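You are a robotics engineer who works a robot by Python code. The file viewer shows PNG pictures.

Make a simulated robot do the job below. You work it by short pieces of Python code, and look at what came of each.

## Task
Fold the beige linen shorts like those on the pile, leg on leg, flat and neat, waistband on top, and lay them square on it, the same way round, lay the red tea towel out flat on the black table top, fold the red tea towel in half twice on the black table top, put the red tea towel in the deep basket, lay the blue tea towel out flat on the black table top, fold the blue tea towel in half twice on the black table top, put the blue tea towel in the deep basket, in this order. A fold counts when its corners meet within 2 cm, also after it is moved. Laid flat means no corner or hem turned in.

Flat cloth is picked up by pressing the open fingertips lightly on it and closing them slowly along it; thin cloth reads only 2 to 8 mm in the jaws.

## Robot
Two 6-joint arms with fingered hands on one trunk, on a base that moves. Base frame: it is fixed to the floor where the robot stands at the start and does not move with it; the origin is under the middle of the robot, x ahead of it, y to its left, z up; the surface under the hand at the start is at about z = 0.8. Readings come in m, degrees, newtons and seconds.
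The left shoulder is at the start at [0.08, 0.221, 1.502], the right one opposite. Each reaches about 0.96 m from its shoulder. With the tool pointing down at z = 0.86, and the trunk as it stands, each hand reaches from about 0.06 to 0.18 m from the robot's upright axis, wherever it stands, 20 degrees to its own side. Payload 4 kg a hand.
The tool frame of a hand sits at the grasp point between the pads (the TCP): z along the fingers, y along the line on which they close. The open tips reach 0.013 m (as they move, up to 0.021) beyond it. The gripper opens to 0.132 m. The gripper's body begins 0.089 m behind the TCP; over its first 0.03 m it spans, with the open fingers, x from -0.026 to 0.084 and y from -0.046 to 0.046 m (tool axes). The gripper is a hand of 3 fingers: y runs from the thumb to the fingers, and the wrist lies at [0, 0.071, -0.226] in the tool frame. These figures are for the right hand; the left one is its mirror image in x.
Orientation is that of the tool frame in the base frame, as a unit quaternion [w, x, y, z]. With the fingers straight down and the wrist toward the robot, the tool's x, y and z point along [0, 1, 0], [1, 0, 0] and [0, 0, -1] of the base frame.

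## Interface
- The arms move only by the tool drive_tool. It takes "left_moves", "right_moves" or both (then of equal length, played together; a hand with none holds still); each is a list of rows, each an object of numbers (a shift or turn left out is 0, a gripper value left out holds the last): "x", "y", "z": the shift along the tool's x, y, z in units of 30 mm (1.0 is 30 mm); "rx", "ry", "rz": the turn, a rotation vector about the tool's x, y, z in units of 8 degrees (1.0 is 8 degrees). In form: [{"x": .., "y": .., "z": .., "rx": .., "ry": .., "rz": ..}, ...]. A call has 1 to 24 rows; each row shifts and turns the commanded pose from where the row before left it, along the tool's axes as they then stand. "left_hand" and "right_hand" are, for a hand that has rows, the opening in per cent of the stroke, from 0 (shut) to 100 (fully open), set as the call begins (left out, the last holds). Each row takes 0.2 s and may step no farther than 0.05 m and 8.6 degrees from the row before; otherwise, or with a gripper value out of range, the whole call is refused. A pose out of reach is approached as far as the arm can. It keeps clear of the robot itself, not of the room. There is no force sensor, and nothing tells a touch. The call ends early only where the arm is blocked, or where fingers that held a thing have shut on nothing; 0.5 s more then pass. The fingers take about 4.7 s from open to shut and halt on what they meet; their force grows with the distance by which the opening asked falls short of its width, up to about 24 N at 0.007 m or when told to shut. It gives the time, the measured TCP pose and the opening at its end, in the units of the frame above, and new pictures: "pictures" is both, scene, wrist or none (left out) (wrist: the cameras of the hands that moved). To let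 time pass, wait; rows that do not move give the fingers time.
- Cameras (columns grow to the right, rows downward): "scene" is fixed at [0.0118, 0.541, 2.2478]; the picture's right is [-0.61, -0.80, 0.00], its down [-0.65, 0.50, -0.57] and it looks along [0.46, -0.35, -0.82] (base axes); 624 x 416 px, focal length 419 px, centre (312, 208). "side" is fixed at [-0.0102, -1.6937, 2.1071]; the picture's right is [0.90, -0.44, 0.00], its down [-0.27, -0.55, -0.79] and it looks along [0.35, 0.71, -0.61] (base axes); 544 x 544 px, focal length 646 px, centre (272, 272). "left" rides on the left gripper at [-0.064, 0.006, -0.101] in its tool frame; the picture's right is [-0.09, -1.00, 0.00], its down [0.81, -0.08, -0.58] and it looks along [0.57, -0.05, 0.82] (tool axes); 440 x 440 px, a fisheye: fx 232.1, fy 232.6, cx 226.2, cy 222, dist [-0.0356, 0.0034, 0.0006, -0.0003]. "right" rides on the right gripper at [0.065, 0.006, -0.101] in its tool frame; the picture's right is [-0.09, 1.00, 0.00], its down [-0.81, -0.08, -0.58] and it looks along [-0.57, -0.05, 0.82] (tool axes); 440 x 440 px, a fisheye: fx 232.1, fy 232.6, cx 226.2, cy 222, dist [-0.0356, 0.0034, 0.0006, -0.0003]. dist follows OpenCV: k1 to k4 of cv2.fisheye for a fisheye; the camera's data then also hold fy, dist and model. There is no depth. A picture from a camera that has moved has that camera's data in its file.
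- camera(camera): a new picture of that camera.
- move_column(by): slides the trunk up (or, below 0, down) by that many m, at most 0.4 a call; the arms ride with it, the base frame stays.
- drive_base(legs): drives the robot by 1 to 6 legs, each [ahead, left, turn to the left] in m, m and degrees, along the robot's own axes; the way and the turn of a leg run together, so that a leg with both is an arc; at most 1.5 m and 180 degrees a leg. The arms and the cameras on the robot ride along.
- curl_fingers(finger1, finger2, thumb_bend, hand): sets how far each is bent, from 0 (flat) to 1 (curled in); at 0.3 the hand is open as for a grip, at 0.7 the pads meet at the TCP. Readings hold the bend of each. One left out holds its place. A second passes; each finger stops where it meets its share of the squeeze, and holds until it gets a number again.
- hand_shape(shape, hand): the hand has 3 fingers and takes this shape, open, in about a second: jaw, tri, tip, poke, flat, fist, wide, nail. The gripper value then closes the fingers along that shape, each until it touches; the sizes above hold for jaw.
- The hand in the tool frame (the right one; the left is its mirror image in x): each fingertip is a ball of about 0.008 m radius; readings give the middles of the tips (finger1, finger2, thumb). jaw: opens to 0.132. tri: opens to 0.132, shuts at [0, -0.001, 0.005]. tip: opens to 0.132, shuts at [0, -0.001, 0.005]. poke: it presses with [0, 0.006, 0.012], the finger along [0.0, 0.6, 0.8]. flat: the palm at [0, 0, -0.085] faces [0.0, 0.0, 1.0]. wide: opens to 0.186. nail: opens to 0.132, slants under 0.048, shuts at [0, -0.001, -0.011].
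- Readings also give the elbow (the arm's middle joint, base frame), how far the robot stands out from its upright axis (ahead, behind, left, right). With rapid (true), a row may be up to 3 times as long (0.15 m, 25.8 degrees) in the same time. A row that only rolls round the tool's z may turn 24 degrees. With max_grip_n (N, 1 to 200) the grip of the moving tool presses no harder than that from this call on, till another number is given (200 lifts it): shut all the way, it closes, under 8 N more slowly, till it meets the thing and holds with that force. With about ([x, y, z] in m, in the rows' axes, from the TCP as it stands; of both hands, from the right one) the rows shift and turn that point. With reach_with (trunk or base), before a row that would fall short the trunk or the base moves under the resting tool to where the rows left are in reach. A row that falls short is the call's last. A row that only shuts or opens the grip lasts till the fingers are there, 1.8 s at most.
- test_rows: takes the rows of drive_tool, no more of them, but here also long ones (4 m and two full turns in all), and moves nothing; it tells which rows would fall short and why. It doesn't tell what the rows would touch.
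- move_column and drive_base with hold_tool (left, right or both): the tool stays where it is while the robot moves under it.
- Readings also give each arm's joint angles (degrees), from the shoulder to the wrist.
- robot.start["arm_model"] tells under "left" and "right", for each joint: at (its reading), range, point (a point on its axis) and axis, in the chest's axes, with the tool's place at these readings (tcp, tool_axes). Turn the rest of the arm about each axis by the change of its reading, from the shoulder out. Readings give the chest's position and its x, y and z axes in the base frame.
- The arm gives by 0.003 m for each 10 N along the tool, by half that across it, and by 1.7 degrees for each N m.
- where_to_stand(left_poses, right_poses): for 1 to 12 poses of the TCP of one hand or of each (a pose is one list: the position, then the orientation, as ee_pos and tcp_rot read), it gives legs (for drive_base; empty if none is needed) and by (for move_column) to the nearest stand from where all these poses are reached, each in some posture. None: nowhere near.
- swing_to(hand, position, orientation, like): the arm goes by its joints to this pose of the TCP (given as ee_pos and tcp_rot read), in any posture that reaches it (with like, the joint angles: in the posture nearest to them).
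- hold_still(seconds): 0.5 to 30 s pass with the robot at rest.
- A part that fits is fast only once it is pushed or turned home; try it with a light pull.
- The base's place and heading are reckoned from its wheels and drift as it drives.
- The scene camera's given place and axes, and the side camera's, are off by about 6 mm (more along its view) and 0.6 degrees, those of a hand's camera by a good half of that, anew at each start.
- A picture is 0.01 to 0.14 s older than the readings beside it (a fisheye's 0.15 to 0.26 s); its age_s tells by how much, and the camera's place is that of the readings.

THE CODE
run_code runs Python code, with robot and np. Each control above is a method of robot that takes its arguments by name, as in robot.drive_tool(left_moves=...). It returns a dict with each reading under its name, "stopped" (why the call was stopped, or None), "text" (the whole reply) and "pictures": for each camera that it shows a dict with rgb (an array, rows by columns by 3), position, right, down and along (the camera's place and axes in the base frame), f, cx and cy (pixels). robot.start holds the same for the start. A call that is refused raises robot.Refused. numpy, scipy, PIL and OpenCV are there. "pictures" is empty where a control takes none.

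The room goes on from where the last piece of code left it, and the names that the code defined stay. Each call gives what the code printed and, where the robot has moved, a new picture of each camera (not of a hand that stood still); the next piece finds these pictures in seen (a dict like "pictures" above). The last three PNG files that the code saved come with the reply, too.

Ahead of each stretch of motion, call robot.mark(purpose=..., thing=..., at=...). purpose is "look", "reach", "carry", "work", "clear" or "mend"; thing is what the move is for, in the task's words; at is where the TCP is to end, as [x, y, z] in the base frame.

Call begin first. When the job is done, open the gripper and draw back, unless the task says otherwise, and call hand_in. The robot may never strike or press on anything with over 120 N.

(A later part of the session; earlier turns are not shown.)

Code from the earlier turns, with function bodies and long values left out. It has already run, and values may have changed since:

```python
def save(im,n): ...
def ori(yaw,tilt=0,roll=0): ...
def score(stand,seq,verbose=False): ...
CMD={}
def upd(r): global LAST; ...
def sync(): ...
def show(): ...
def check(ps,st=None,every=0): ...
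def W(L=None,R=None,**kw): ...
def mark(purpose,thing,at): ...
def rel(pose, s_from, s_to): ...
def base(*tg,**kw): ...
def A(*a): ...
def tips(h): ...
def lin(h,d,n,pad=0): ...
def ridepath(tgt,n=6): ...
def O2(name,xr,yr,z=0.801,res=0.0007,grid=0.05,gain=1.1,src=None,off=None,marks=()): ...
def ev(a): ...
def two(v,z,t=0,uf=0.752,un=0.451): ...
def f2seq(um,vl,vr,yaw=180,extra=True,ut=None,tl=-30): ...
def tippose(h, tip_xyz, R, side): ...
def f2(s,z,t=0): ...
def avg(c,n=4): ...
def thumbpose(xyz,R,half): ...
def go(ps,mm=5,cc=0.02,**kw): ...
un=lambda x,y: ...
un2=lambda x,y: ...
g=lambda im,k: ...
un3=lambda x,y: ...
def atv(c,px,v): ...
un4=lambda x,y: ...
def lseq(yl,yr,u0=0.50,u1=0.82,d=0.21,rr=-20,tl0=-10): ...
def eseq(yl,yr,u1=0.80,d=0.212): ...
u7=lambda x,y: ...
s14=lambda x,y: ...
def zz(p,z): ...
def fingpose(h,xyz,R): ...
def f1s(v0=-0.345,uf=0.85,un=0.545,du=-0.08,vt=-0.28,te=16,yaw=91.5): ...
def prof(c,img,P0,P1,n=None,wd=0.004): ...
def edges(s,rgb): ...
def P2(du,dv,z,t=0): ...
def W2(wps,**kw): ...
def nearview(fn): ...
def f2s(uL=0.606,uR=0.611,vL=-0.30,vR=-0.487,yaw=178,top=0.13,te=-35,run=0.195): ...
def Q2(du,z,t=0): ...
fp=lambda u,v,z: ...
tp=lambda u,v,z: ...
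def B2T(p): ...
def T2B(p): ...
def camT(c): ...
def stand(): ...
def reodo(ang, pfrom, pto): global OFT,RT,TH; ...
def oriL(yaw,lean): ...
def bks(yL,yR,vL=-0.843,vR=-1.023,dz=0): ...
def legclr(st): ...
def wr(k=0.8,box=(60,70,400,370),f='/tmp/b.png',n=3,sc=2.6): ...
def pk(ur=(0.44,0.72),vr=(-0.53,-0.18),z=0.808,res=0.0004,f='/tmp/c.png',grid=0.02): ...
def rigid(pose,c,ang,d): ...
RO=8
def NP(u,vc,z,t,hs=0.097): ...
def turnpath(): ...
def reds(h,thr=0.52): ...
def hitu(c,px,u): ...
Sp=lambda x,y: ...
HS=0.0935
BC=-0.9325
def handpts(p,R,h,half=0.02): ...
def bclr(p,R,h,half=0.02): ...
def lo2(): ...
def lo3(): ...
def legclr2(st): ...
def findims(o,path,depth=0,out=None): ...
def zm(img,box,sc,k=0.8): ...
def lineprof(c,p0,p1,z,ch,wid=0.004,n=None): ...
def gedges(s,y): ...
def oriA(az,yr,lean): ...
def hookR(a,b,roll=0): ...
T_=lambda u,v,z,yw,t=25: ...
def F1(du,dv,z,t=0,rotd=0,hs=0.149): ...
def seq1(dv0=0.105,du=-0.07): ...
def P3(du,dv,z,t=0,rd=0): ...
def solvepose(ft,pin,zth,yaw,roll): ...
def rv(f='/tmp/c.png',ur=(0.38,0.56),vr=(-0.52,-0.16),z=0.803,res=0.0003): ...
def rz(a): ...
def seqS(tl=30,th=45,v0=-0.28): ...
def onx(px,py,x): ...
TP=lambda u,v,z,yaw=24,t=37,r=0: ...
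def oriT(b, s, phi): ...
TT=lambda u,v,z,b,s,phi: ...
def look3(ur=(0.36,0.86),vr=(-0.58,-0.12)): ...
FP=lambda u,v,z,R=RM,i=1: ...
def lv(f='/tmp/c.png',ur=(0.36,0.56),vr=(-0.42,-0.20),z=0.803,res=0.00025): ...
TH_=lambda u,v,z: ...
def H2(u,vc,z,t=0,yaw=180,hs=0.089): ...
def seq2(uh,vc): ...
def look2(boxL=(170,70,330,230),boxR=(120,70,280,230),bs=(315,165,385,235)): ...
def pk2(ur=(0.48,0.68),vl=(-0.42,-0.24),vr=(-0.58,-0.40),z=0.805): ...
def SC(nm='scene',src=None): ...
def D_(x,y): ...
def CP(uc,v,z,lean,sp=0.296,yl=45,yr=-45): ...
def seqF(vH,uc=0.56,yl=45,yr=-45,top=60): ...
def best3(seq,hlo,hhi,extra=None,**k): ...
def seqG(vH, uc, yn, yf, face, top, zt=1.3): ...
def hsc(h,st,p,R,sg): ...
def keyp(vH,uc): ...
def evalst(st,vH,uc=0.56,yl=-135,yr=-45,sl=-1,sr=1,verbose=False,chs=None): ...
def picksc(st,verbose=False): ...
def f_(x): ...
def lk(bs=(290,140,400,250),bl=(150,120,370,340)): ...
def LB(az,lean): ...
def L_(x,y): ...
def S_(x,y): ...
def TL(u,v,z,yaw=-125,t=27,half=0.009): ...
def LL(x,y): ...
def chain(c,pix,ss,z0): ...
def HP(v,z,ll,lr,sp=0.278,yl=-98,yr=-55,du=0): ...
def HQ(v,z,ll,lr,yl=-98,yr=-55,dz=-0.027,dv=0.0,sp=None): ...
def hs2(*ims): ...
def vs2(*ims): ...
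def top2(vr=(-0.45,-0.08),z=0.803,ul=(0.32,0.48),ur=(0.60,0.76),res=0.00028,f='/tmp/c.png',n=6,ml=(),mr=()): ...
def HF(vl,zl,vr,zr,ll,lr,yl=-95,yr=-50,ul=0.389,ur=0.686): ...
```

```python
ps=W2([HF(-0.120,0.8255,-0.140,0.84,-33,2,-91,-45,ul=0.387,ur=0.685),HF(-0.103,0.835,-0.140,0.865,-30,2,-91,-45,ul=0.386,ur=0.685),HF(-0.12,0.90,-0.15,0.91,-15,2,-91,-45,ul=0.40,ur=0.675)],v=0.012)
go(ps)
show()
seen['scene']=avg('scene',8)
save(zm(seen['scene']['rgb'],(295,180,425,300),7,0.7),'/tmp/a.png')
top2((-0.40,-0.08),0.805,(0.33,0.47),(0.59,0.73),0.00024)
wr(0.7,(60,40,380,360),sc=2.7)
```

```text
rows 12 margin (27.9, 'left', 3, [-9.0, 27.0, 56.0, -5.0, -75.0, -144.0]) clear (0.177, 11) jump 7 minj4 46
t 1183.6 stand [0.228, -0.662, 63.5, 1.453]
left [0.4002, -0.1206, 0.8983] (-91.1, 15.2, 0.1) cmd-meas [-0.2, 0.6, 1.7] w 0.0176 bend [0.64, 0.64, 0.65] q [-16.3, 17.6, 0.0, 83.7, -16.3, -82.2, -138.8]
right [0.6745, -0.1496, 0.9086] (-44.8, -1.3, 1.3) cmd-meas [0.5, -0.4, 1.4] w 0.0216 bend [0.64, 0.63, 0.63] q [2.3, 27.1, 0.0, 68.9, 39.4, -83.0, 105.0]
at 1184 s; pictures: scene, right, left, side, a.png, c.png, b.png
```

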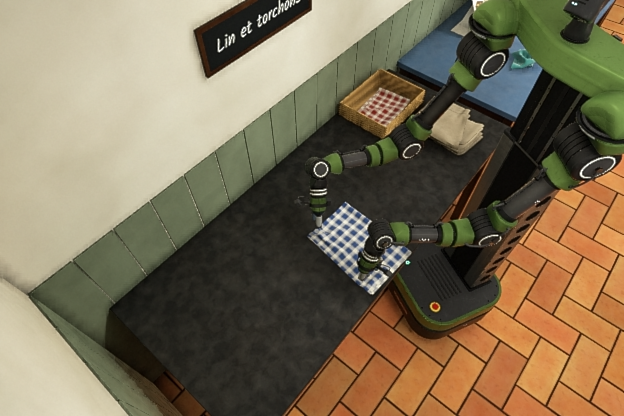

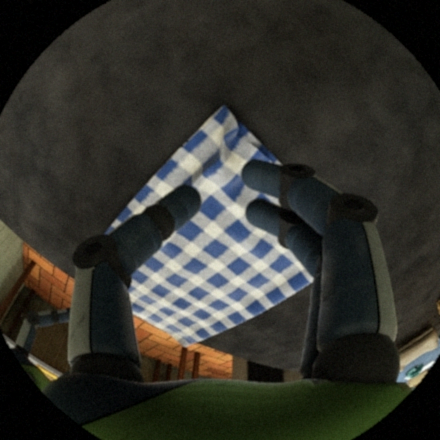

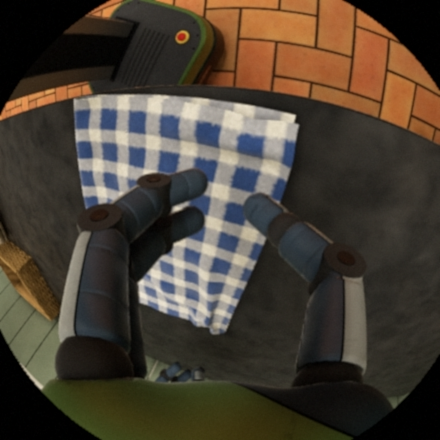

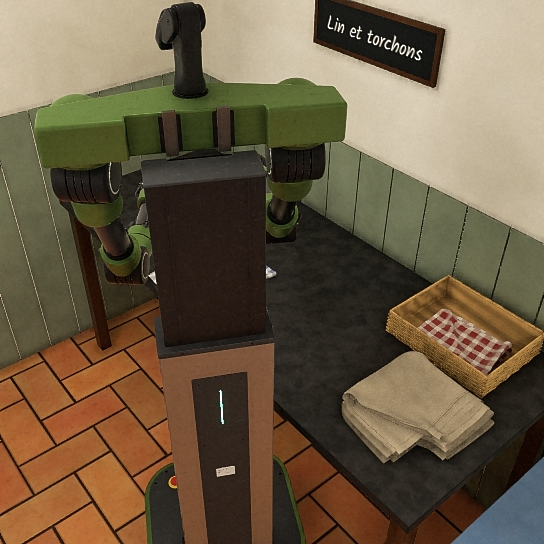

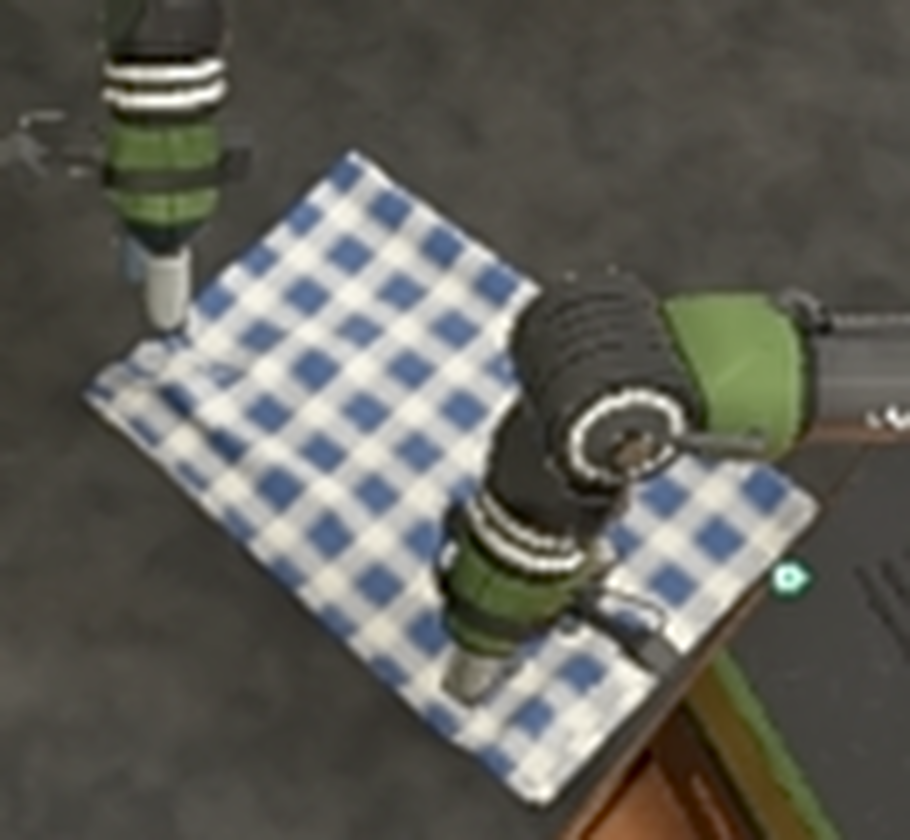

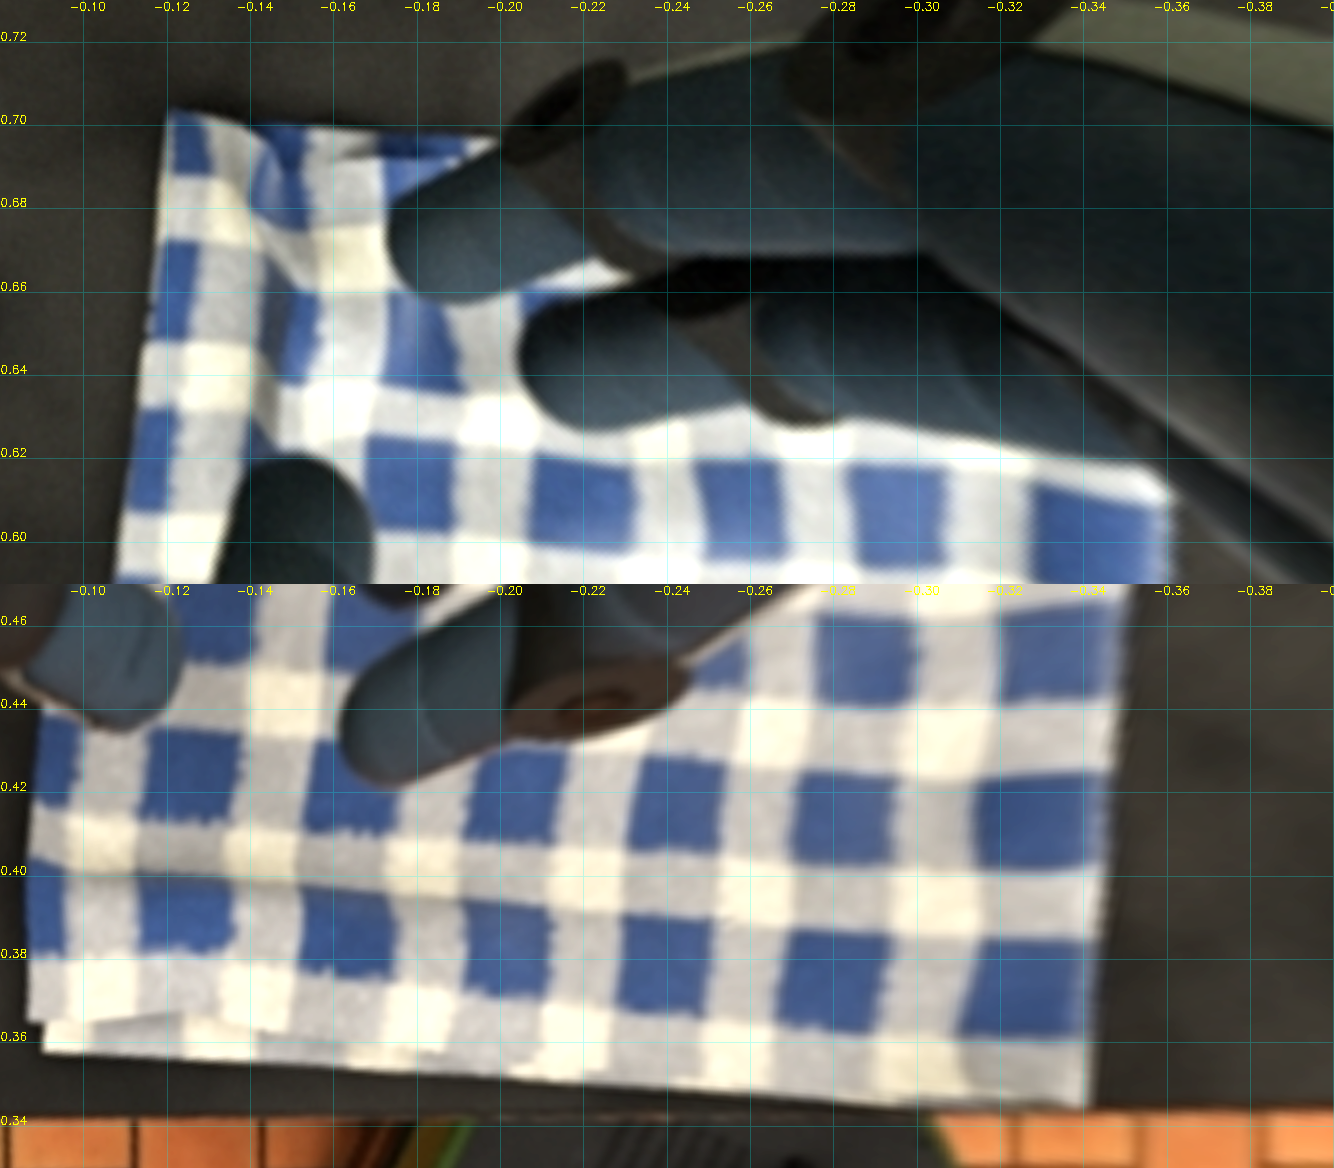

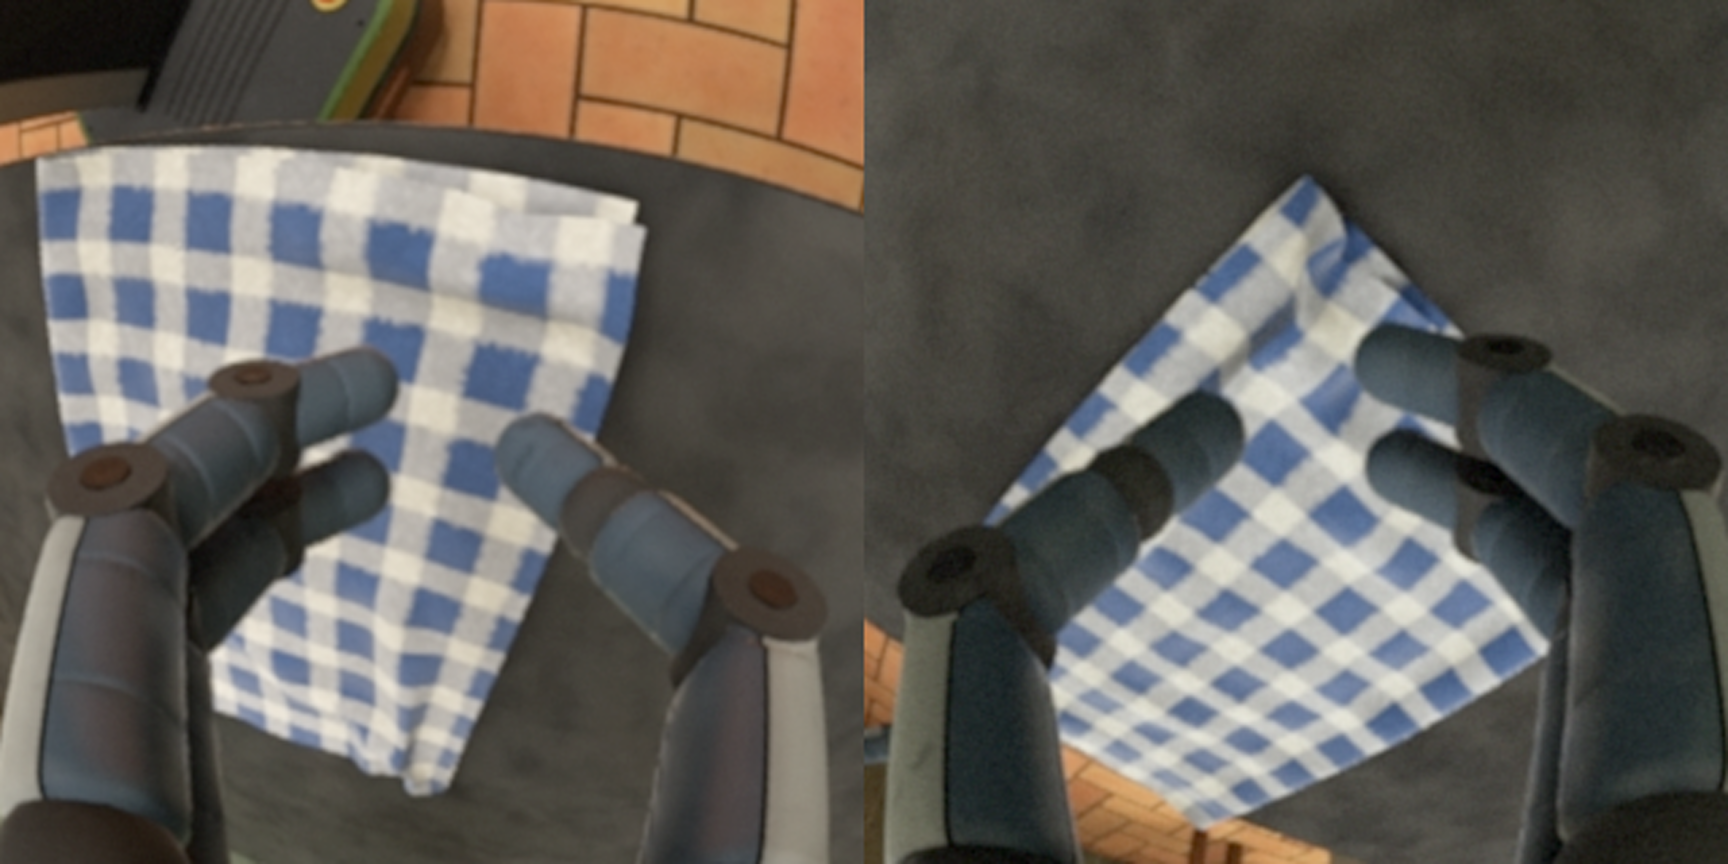

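```python
mark('work','blue tea towel: slide its edge over the table front for the second fold',A(0.373,-0.212,0.816))
P0=(A(0.427,-0.216,0.8158),ori(-93.7,0.4))
go(W(L=[(A(0.42,-0.19,0.885),ori(-93,4)),(A(0.427,-0.216,0.845),P0[1])],v=0.012,w=2),lh=88)
upd(robot.hold_still(seconds=1.6))
show(); print(tips('left').round(4))
seen['left']=avg('left',4)
save(O2('left',(0.31,0.52),(-0.38,-0.06),z=0.805,res=0.0003,grid=0.02,marks=tips('left')),'/tmp/c.png')
```

```text
rows 13 margin (32.8, 'left', 0, [-17.0, 16.0, 85.0, -17.0, -82.0, -138.0]) clear (0.116, 11) jump 2 minj4 85
t 1188.3 stand [0.228, -0.662, 63.5, 1.453]
left [0.4278, -0.2163, 0.8439] (-93.7, 0.3, -0.1) cmd-meas [-0.8, 0.3, 1.1] w 0.1158 bend [0.35, 0.35, 0.35] q [-33.7, 4.9, 0.0, 89.6, -33.9, -73.0, -119.6]
right [0.6746, -0.1497, 0.9086] (-44.8, -1.3, 1.3) cmd-meas [0.4, -0.3, 1.4] w 0.0216 bend [0.64, 0.63, 0.63] q [2.3, 27.2, 0.0, 68.7, 39.4, -82.9, 105.0]
[[ 0.4112 -0.281   0.8392]
 [ 0.435  -0.2833  0.8391]
 [ 0.4326 -0.1495  0.8386]]
at 1188 s; pictures: scene, left, side, c.png
```

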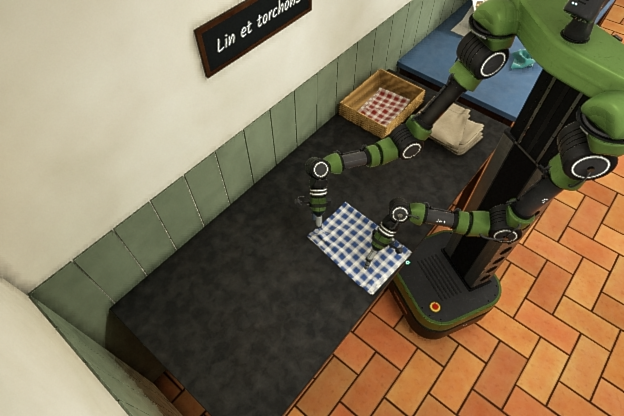

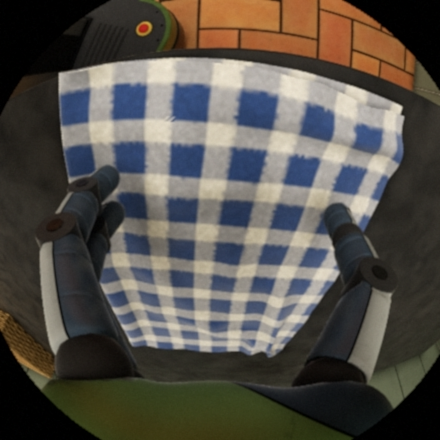

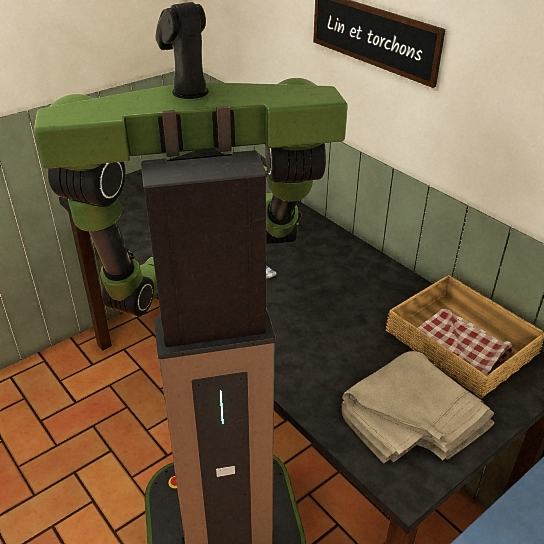

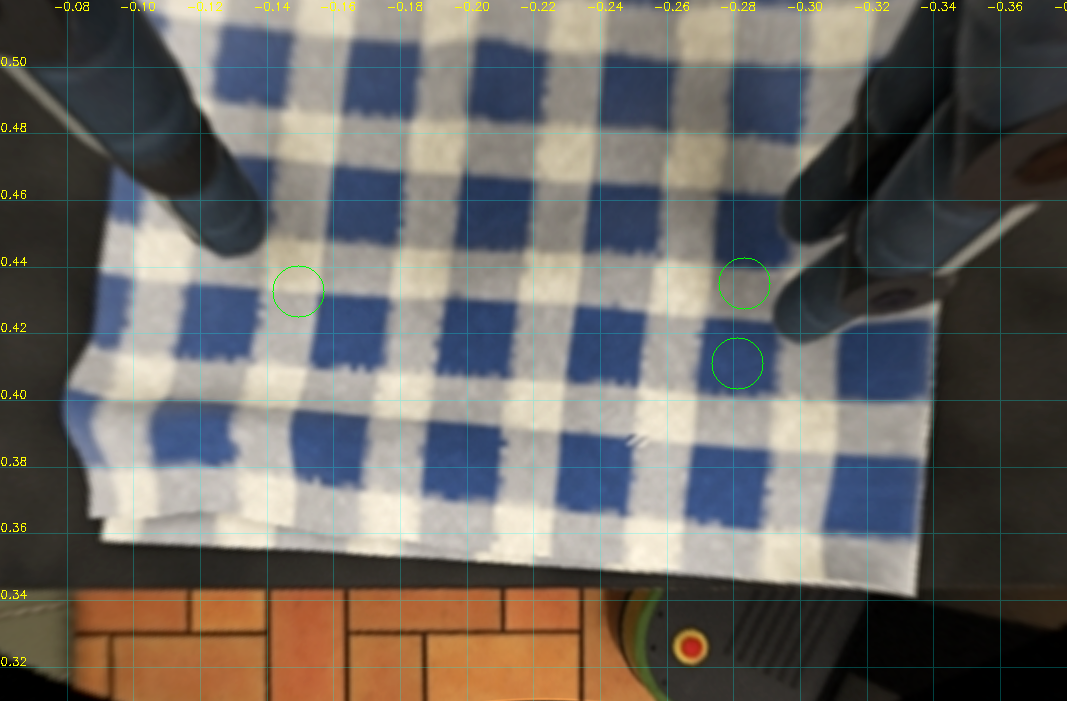

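```python
go(W(L=[(A(0.427,-0.216,0.8152),P0[1])],v=0.008))
print(tips('left').round(4))
go(W(L=[(A(0.378,-0.2205,0.8152),ori(-90,0.4))],v=0.008))
print(tips('left').round(4))
go(W(L=[(A(0.378,-0.2205,0.84),ori(-90,0.4)),(A(0.37,-0.215,0.885),ori(-85,0.4))],v=0.015))
show()
seen['left']=avg('left',6); seen['scene']=avg('scene',8)
save(O2('left',(0.28,0.52),(-0.38,-0.06),z=0.803,res=0.0003,grid=0.02),'/tmp/c.png')
save(zm(seen['scene']['rgb'],(300,185,430,305),7,0.7),'/tmp/a.png')
```

```text
rows 6 margin (42.5, 'left', 0, [-34.0, 4.0, 90.0, -34.0, -72.0, -119.0]) clear (0.118, 0) jump 1 minj4 85
[[ 0.4113 -0.2811  0.81  ]
 [ 0.4351 -0.2834  0.8099]
 [ 0.4327 -0.1496  0.8094]]
rows 8 margin (45.0, 'left', 6, [-31.0, -2.0, 92.0, -34.0, -70.0, -117.0]) clear (0.129, 0) jump 1 minj4 85
[[ 0.3658 -0.2866  0.8096]
 [ 0.3897 -0.2875  0.8095]
 [ 0.3796 -0.1541  0.8092]]
rows 7 margin (33.1, 'left', 6, [-30.0, -2.0, 103.0, -34.0, -82.0, -120.0]) clear (0.15, 4) jump 2 minj4 93
t 1193.8 stand [0.228, -0.662, 63.5, 1.453]
left [0.3702, -0.2152, 0.8834] (-85.0, 0.3, -0.0) cmd-meas [-0.2, 0.2, 1.6] w 0.117 bend [0.35, 0.35, 0.34] q [-29.9, -1.0, 0.0, 102.9, -34.6, -81.8, -119.7]
right [0.6745, -0.1496, 0.9086] (-44.8, -1.3, 1.3) cmd-meas [0.5, -0.4, 1.4] w 0.0216 bend [0.64, 0.63, 0.63] q [2.3, 27.2, 0.0, 68.7, 39.4, -82.9, 104.9]
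at 1194 s; pictures: scene, left, side, c.png, a.png
```

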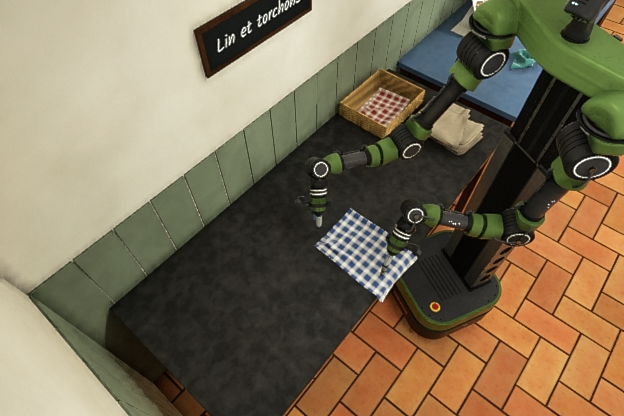

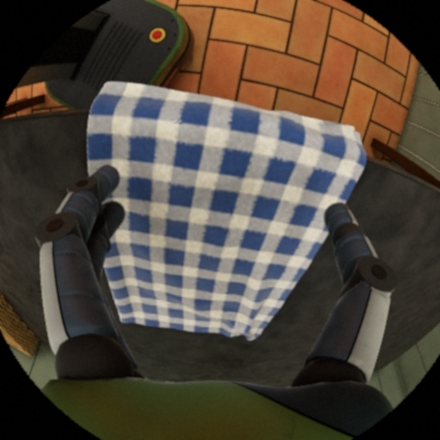

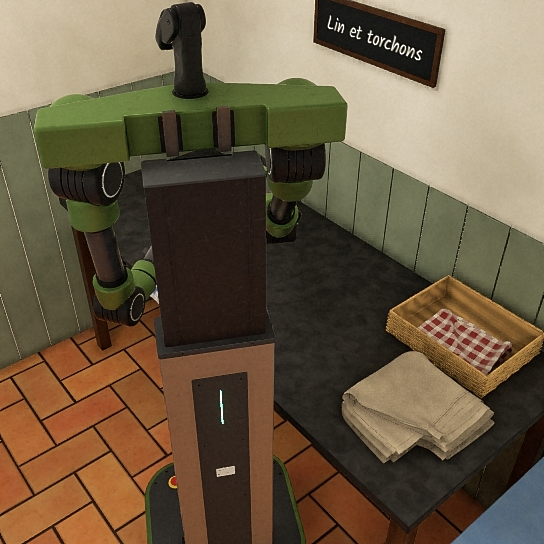

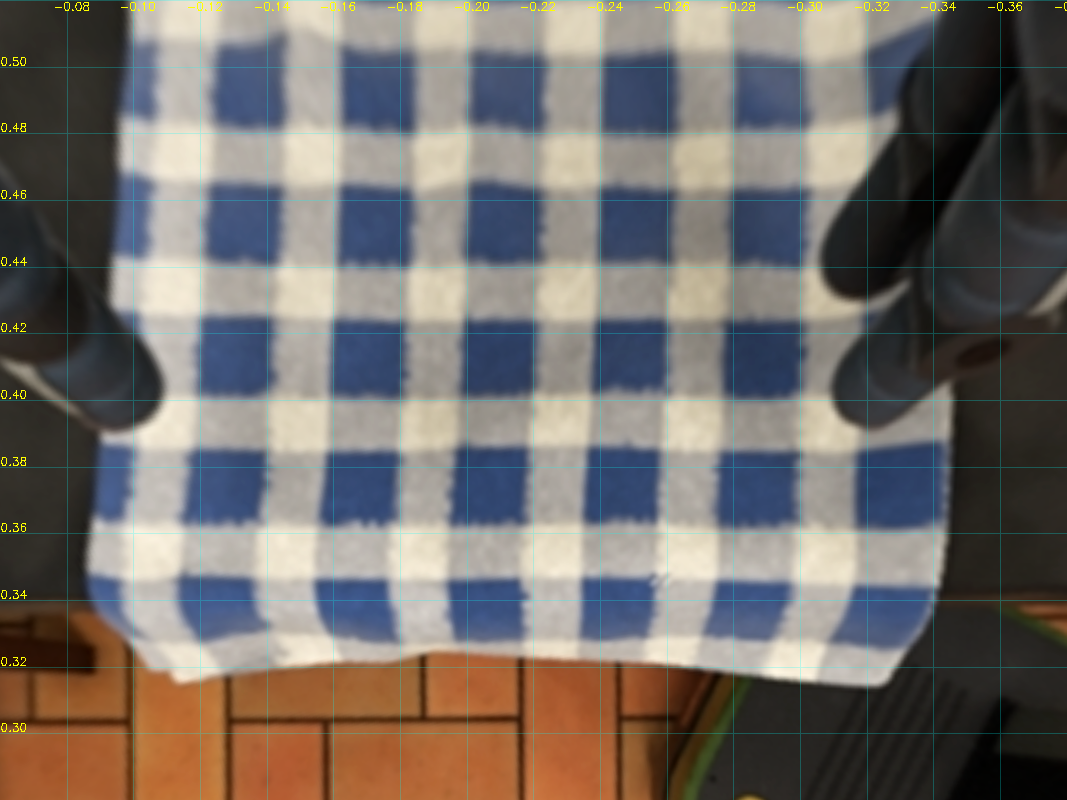

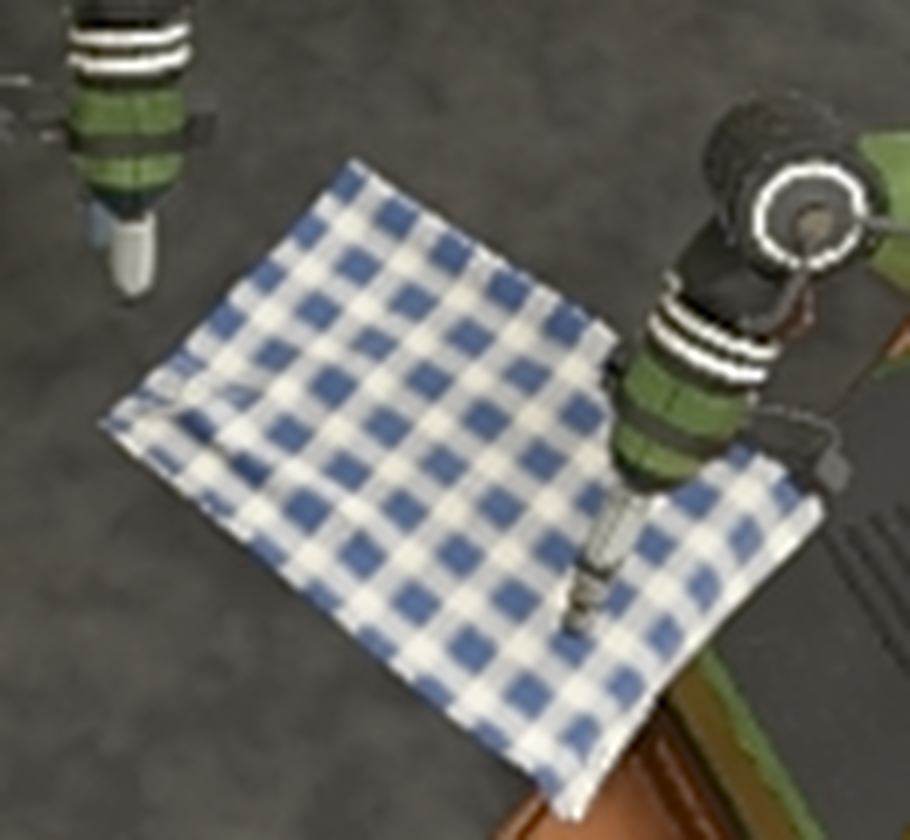

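```python
print(RO,HS,BC)
VC=-0.2155; H3=0.1025
def N3(u,z,t): return NP(u,VC,z,t,H3)
seq=[N3(0.245,0.80,75),N3(0.333,0.792,75),N3(0.325,0.812,75),N3(0.335,0.95,72),N3(0.335,1.16,72),N3(0.38,1.11,66),N3(0.50,1.03,58),N3(0.585,0.965,52),N3(0.54,0.955,48),N3(0.46,0.90,42),N3(0.385,0.824,36),N3(0.35,0.83,36)]
for u in(-0.29,-0.22,-0.16,-0.10):
    print(u,[round(score((u,VC,0,ch),seq),1) for ch in(1.35,1.40,1.453,1.50,1.55)])
score((-0.16,VC,0,1.453),seq,True)
```

```text
8 0.0935 -0.9325
-0.29 [-3.9, np.float64(1.9), np.float64(-21.4), np.float64(-31.6), np.float64(-43.6)]
-0.22 [-9.3, 1.1, 9.8, 14.3, np.float64(-3.1)]
-0.16 [-13.4, -3.2, 1.2, 6.1, np.float64(9.7)]
-0.1 [-16.9, -11.5, -6.4, -0.7, 6.1]
{'left': [-35.0, -28.0, 93.0, -25.0, -34.0, 45.0], 'right': [-35.0, -28.0, 93.0, -25.0, -34.0, 45.0]} clr 0.135
{'left': [-22.0, -17.0, 85.0, -12.0, -33.0, 24.0], 'right': [-22.0, -17.0, 85.0, -12.0, -33.0, 24.0]} clr 0.135
{'left': [-23.0, -20.0, 90.0, -12.0, -36.0, 24.0], 'right': [-23.0, -20.0, 90.0, -12.0, -36.0, 24.0]} clr 0.135
{'left': [-21.0, -23.0, 118.0, -6.0, -63.0, 16.0], 'right': [-21.0, -23.0, 118.0, -6.0, -63.0, 16.0]} clr 0.135
{'left': [-21.0, -10.0, 146.0, -5.0, -103.0, 12.0], 'right': [-21.0, -10.0, 146.0, -5.0, -103.0, 12.0]} clr 0.135
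{'left': [-17.0, -5.0, 134.0, -2.0, -103.0, 10.0], 'right': [-17.0, -5.0, 134.0, -2.0, -103.0, 10.0]} clr 0.135
{'left': [-12.0, 11.0, 105.0, 2.0, -97.0, 6.0], 'right': [-12.0, 11.0, 105.0, 2.0, -97.0, 6.0]} clr 0.135
{'left': [-9.0, 25.0, 76.0, 4.0, -88.0, 4.0], 'right': [-9.0, 25.0, 76.0, 4.0, -88.0, 4.0]} clr 0.135
{'left': [-10.0, 20.0, 83.0, 5.0, -94.0, 5.0], 'right': [-10.0, 20.0, 83.0, 5.0, -94.0, 5.0]} clr 0.135
{'left': [-11.0, 10.0, 90.0, 6.0, -96.0, 7.0], 'right': [-11.0, 10.0, 90.0, 6.0, -96.0, 7.0]} clr 0.135
{'left': [-13.0, 2.0, 88.0, 7.0, -93.0, 8.0], 'right': [-13.0, 2.0, 88.0, 7.0, -93.0, 8.0]} clr 0.135
{'left': [-14.0, -3.0, 95.0, 7.0, -94.0, 9.0], 'right': [-14.0, -3.0, 95.0, 7.0, -94.0, 9.0]} clr 0.135
at 1194 s; pictures: none, as the robot has not moved
```

```python
S2=(-0.228,VC,0.0)
ridepath(S2,4)
sv=dict(CMD); st=stand()
for h in CMD: CMD[h]=rel(CMD[h],st,S2)
def turnpath():
    return [((A(0.235,VC+0.10,0.90),oriL(-100,20)),(A(0.36,VC-0.16,0.91),oriL(-80,20))),
      ((A(0.24,VC+0.125,0.89),oriL(-55,42)),(A(0.29,VC-0.135,0.89),oriL(-45,42))),
      ((A(0.245,VC+0.112,0.85),oriL(-16,62)),(A(0.25,VC-0.112,0.85),oriL(-10,62))),N3(0.245,0.80,75)]
ps=W2(turnpath(),v=0.04); check(ps,(*S2,st[3]),every=3)
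CMD.update(sv)
```

```text
[0.23, -0.66, 63.5, 1.45] [[0.37, -0.215, 0.885], [0.675, -0.15, 0.91]]
[0.07, -0.6, 47.62, 1.45] [[0.33, -0.212, 0.885], [0.641, -0.233, 0.91]]
[-0.06, -0.5, 31.75, 1.45] [[0.293, -0.198, 0.885], [0.586, -0.303, 0.91]]
[-0.17, -0.37, 15.88, 1.45] [[0.261, -0.175, 0.885], [0.514, -0.356, 0.91]]
[-0.23, -0.22, 0.0, 1.45] [[0.236, -0.143, 0.885], [0.43, -0.387, 0.91]]
0 {'left': [-30.0, -2.0, 104.0, -35.0, -83.0, -116.0], 'right': [2.0, 25.0, 71.0, 39.0, -84.0, 103.0]} 0.15
3 {'left': [-31.0, -4.0, 107.0, -43.0, -90.0, -95.0], 'right': [2.0, 17.0, 83.0, 39.0, -88.0, 92.0]} 0.147
6 {'left': [-33.0, -5.0, 107.0, -47.0, -98.0, -73.0], 'right': [1.0, 10.0, 92.0, 39.0, -91.0, 79.0]} 0.139
9 {'left': [-31.0, -8.0, 109.0, -44.0, -101.0, -51.0], 'right': [-1.0, 2.0, 101.0, 34.0, -91.0, 65.0]} 0.137
12 {'left': [-30.0, -11.0, 110.0, -38.0, -100.0, -29.0], 'right': [-5.0, -6.0, 106.0, 28.0, -87.0, 49.0]} 0.128
15 {'left': [-29.0, -14.0, 109.0, -30.0, -93.0, -6.0], 'right': [-11.0, -13.0, 109.0, 18.0, -79.0, 37.0]} 0.123
18 {'left': [-29.0, -18.0, 105.0, -23.0, -77.0, 15.0], 'right': [-20.0, -19.0, 107.0, 3.0, -66.0, 32.0]} 0.103
21 {'left': [-27.0, -21.0, 96.0, -17.0, -48.0, 27.0], 'right': [-25.0, -21.0, 96.0, -9.0, -45.0, 28.0]} 0.127
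23 {'left': [-24.0, -20.0, 88.0, -14.0, -34.0, 27.0], 'right': [-24.0, -20.0, 88.0, -14.0, -34.0, 27.0]} 0.135
rows 24 margin (14.3, 'left', 9, [-31.0, -8.0, 109.0, -44.0, -101.0, -51.0]) clear (0.098, 19) jump 12 minj4 71
at 1194 s; pictures: none, as the robot has not moved
```

```python
mark('reach','blue tea towel: overhanging edge, for the second fold',A(0.333,VC+H3,0.792))
base(S2)
go(W2(turnpath()[:2]+[N3(0.25,0.86,62)],v=0.04),lh=42,rh=42)
show()
seen['scene']=avg('scene',8); seen['side']=avg('side',8)
wr(0.7,(0,0,440,440),sc=2.0)
save(hs2(O2('left',(0.25,0.70),(-0.40,-0.04),z=0.803,res=0.0005,grid=0.02),O2('right',(0.25,0.70),(-0.40,-0.04),z=0.803,res=0.0005,grid=0.02)),'/tmp/c.png')
save(hs2(O2('scene',(0.25,0.70),(-0.40,-0.04),z=0.803,res=0.0005,grid=0.02),O2('side',(0.25,0.70),(-0.40,-0.04),z=0.803,res=0.0005,grid=0.02)),'/tmp/a.png')
```

```text
legs [[-0.1603, 0.6526, -63.5]] -> [-0.218, -0.219, 0.3, 1.453]
rows 23 margin (14.3, 'left', 9, [-32.0, -10.0, 110.0, -44.0, -101.0, -51.0]) clear (0.126, 13) jump 8 minj4 71
t 1203.5 stand [-0.219, -0.219, 0.3, 1.453]
left [0.2495, -0.1127, 0.8597] (-7.2, 62.2, -1.7) cmd-meas [0.5, -0.3, 0.3] w 0.0557 bend [0.53, 0.53, 0.53] q [-20.6, -21.0, 0.0, 107.0, -2.0, -63.7, 14.6]
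right [0.2497, -0.3175, 0.8601] (7.1, 62.2, 1.7) cmd-meas [0.3, -0.5, -0.1] w 0.055 bend [0.53, 0.53, 0.53] q [-21.8, -20.7, 0.0, 106.9, -2.3, -63.8, 16.1]
at 1204 s; pictures: scene, right, left, side, b.png, c.png, a.png
```

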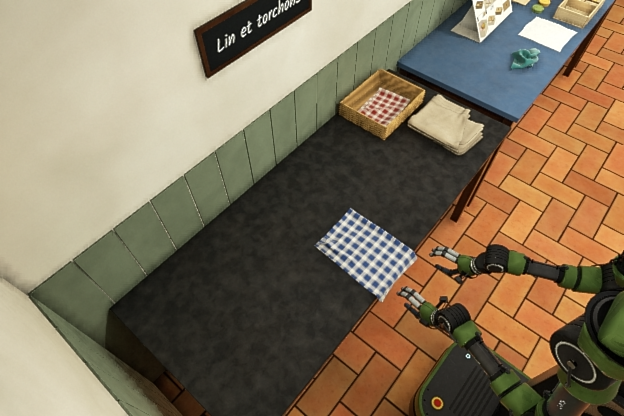

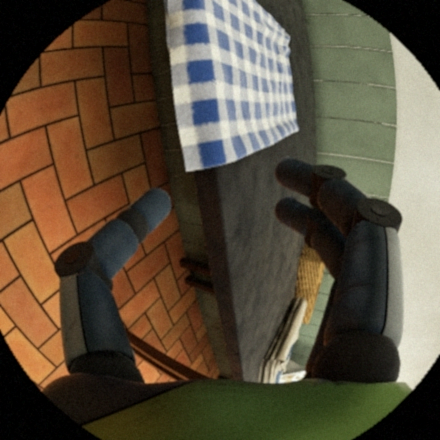

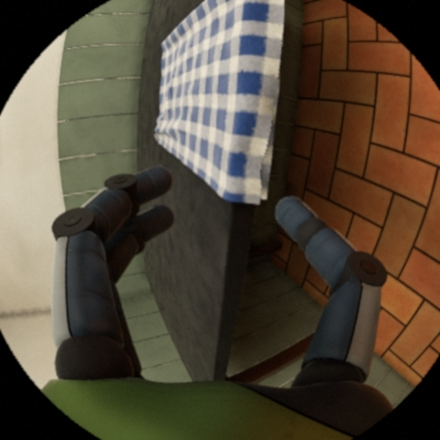

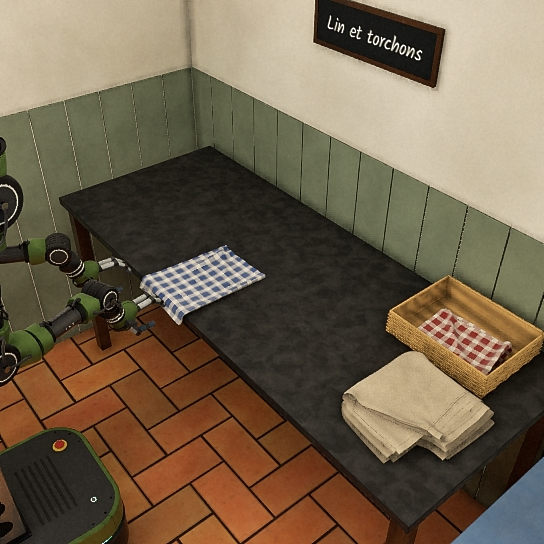

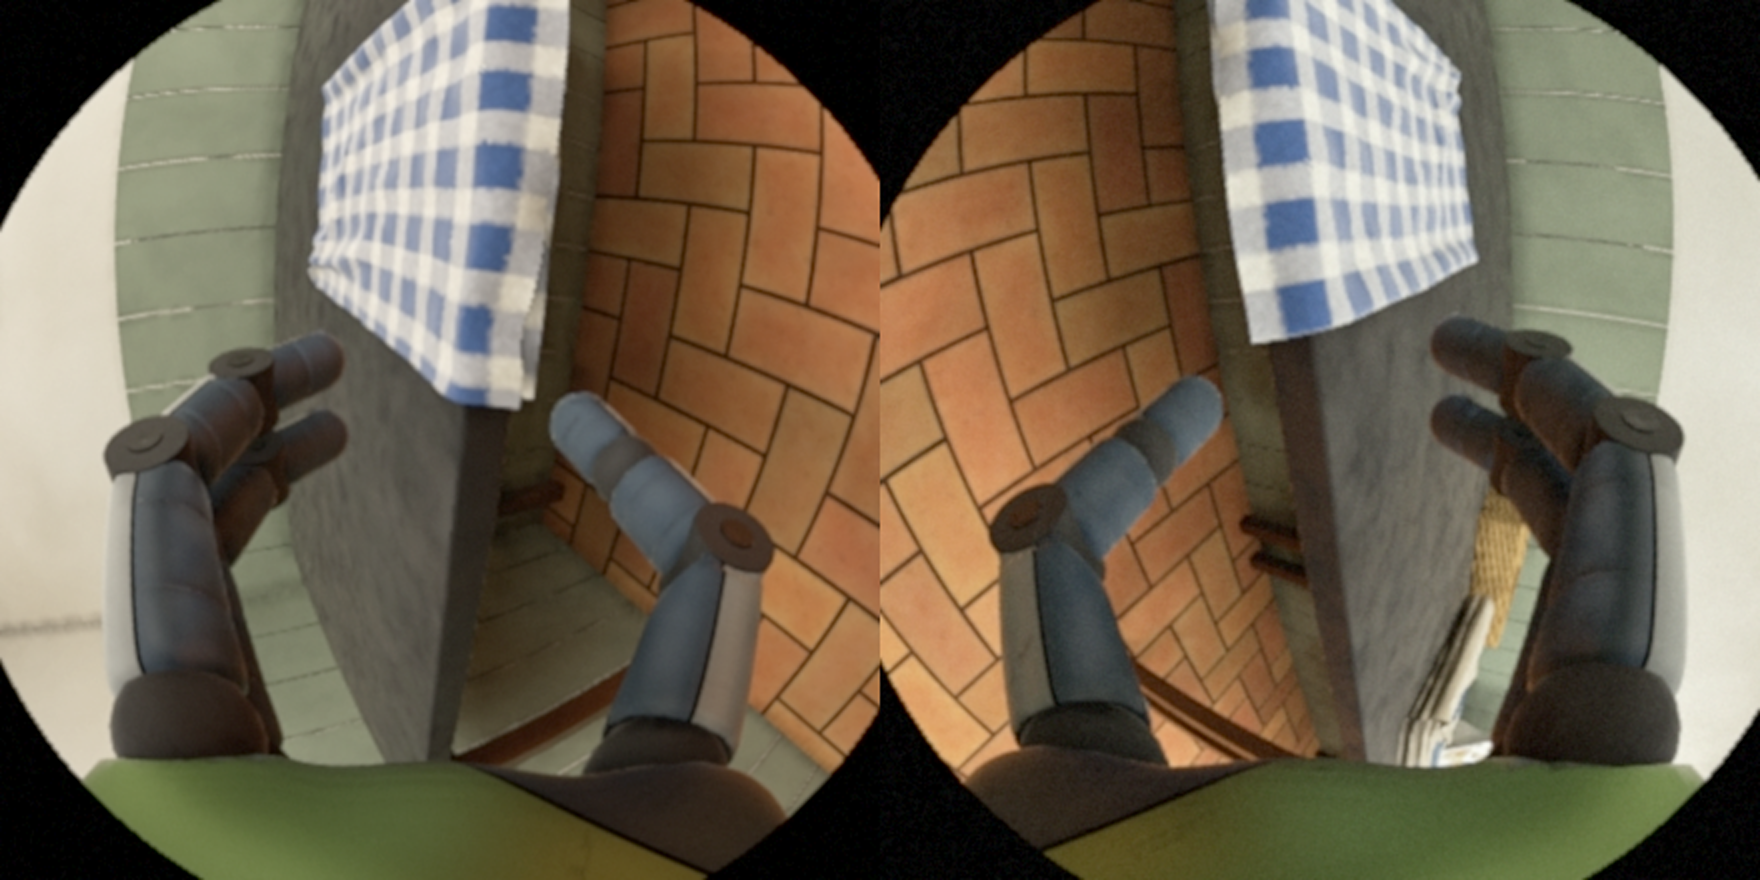

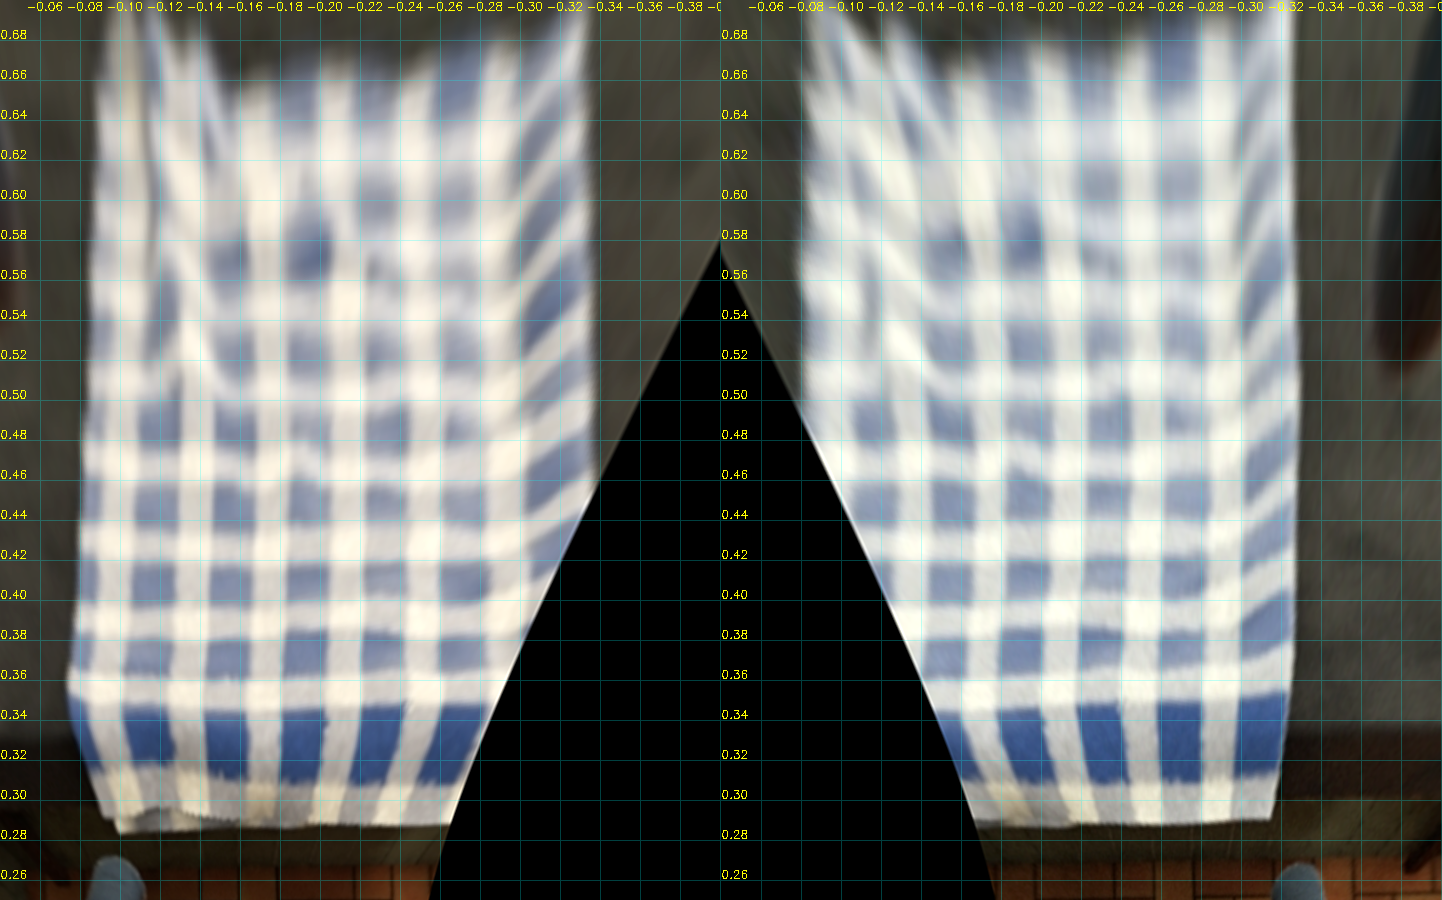

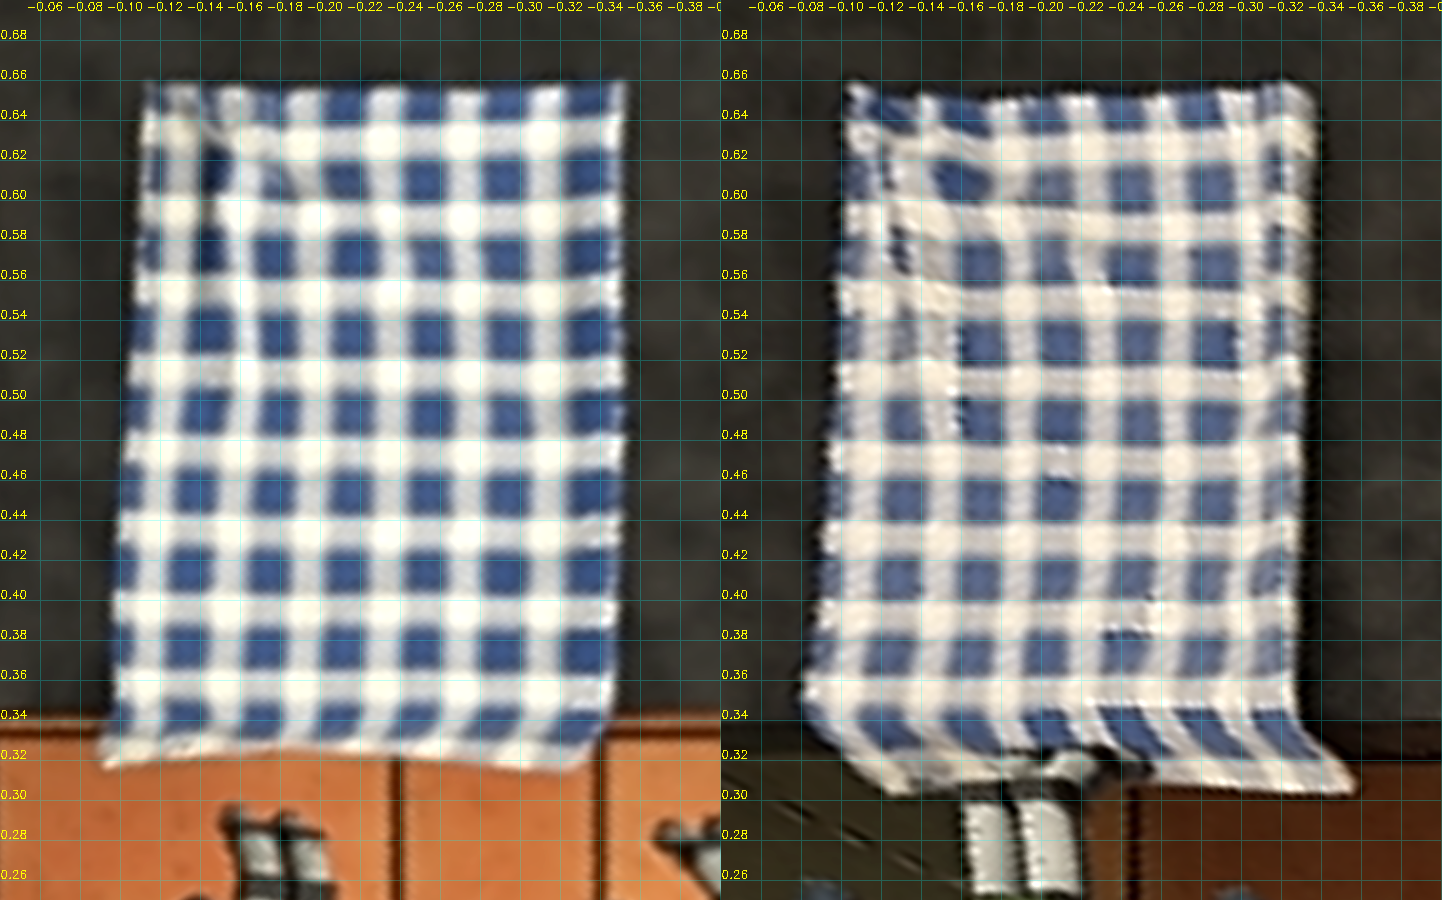

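```python
import inspect
print(stand()); show()
print(tips('left')); print(tips('right'))
```

```text
(-0.21854807057702746, -0.2190636128504866, 0.2999999999999998, 1.4528)
t 1203.5 stand [-0.219, -0.219, 0.3, 1.453]
left [0.2495, -0.1127, 0.8597] (-7.2, 62.2, -1.7) cmd-meas [0.5, -0.3, 0.3] w 0.0557 bend [0.53, 0.53, 0.53] q [-20.6, -21.0, 0.0, 107.0, -2.0, -63.7, 14.6]
right [0.2497, -0.3175, 0.8601] (7.1, 62.2, 1.7) cmd-meas [0.3, -0.5, -0.1] w 0.055 bend [0.53, 0.53, 0.53] q [-21.8, -20.7, 0.0, 106.9, -2.3, -63.8, 16.1]
[[ 0.26941549 -0.12532029  0.88894204]
 [ 0.27166243 -0.10139973  0.88681178]
 [ 0.23557415 -0.1122127   0.82464551]]
[[ 0.26942743 -0.30500722  0.89011767]
 [ 0.27169825 -0.32884506  0.88835669]
 [ 0.23579216 -0.31685364  0.82533178]]
at 1204 s; pictures: none, as the robot has not moved
```

```python
for c in ['left','right','scene','side']: avg(c,4)
wr(k=0.8,box=(0,0,440,440),sc=1.8)
a=O2('left',(0.25,0.70),(-0.42,0.0),z=0.802,res=0.0008)
b=O2('right',(0.25,0.70),(-0.42,0.0),z=0.802,res=0.0008)
print(type(a))
save(hs2(a,b),'/tmp/c.png')
```

```text
<class 'numpy.ndarray'>
at 1204 s; pictures: b.png, c.png
```

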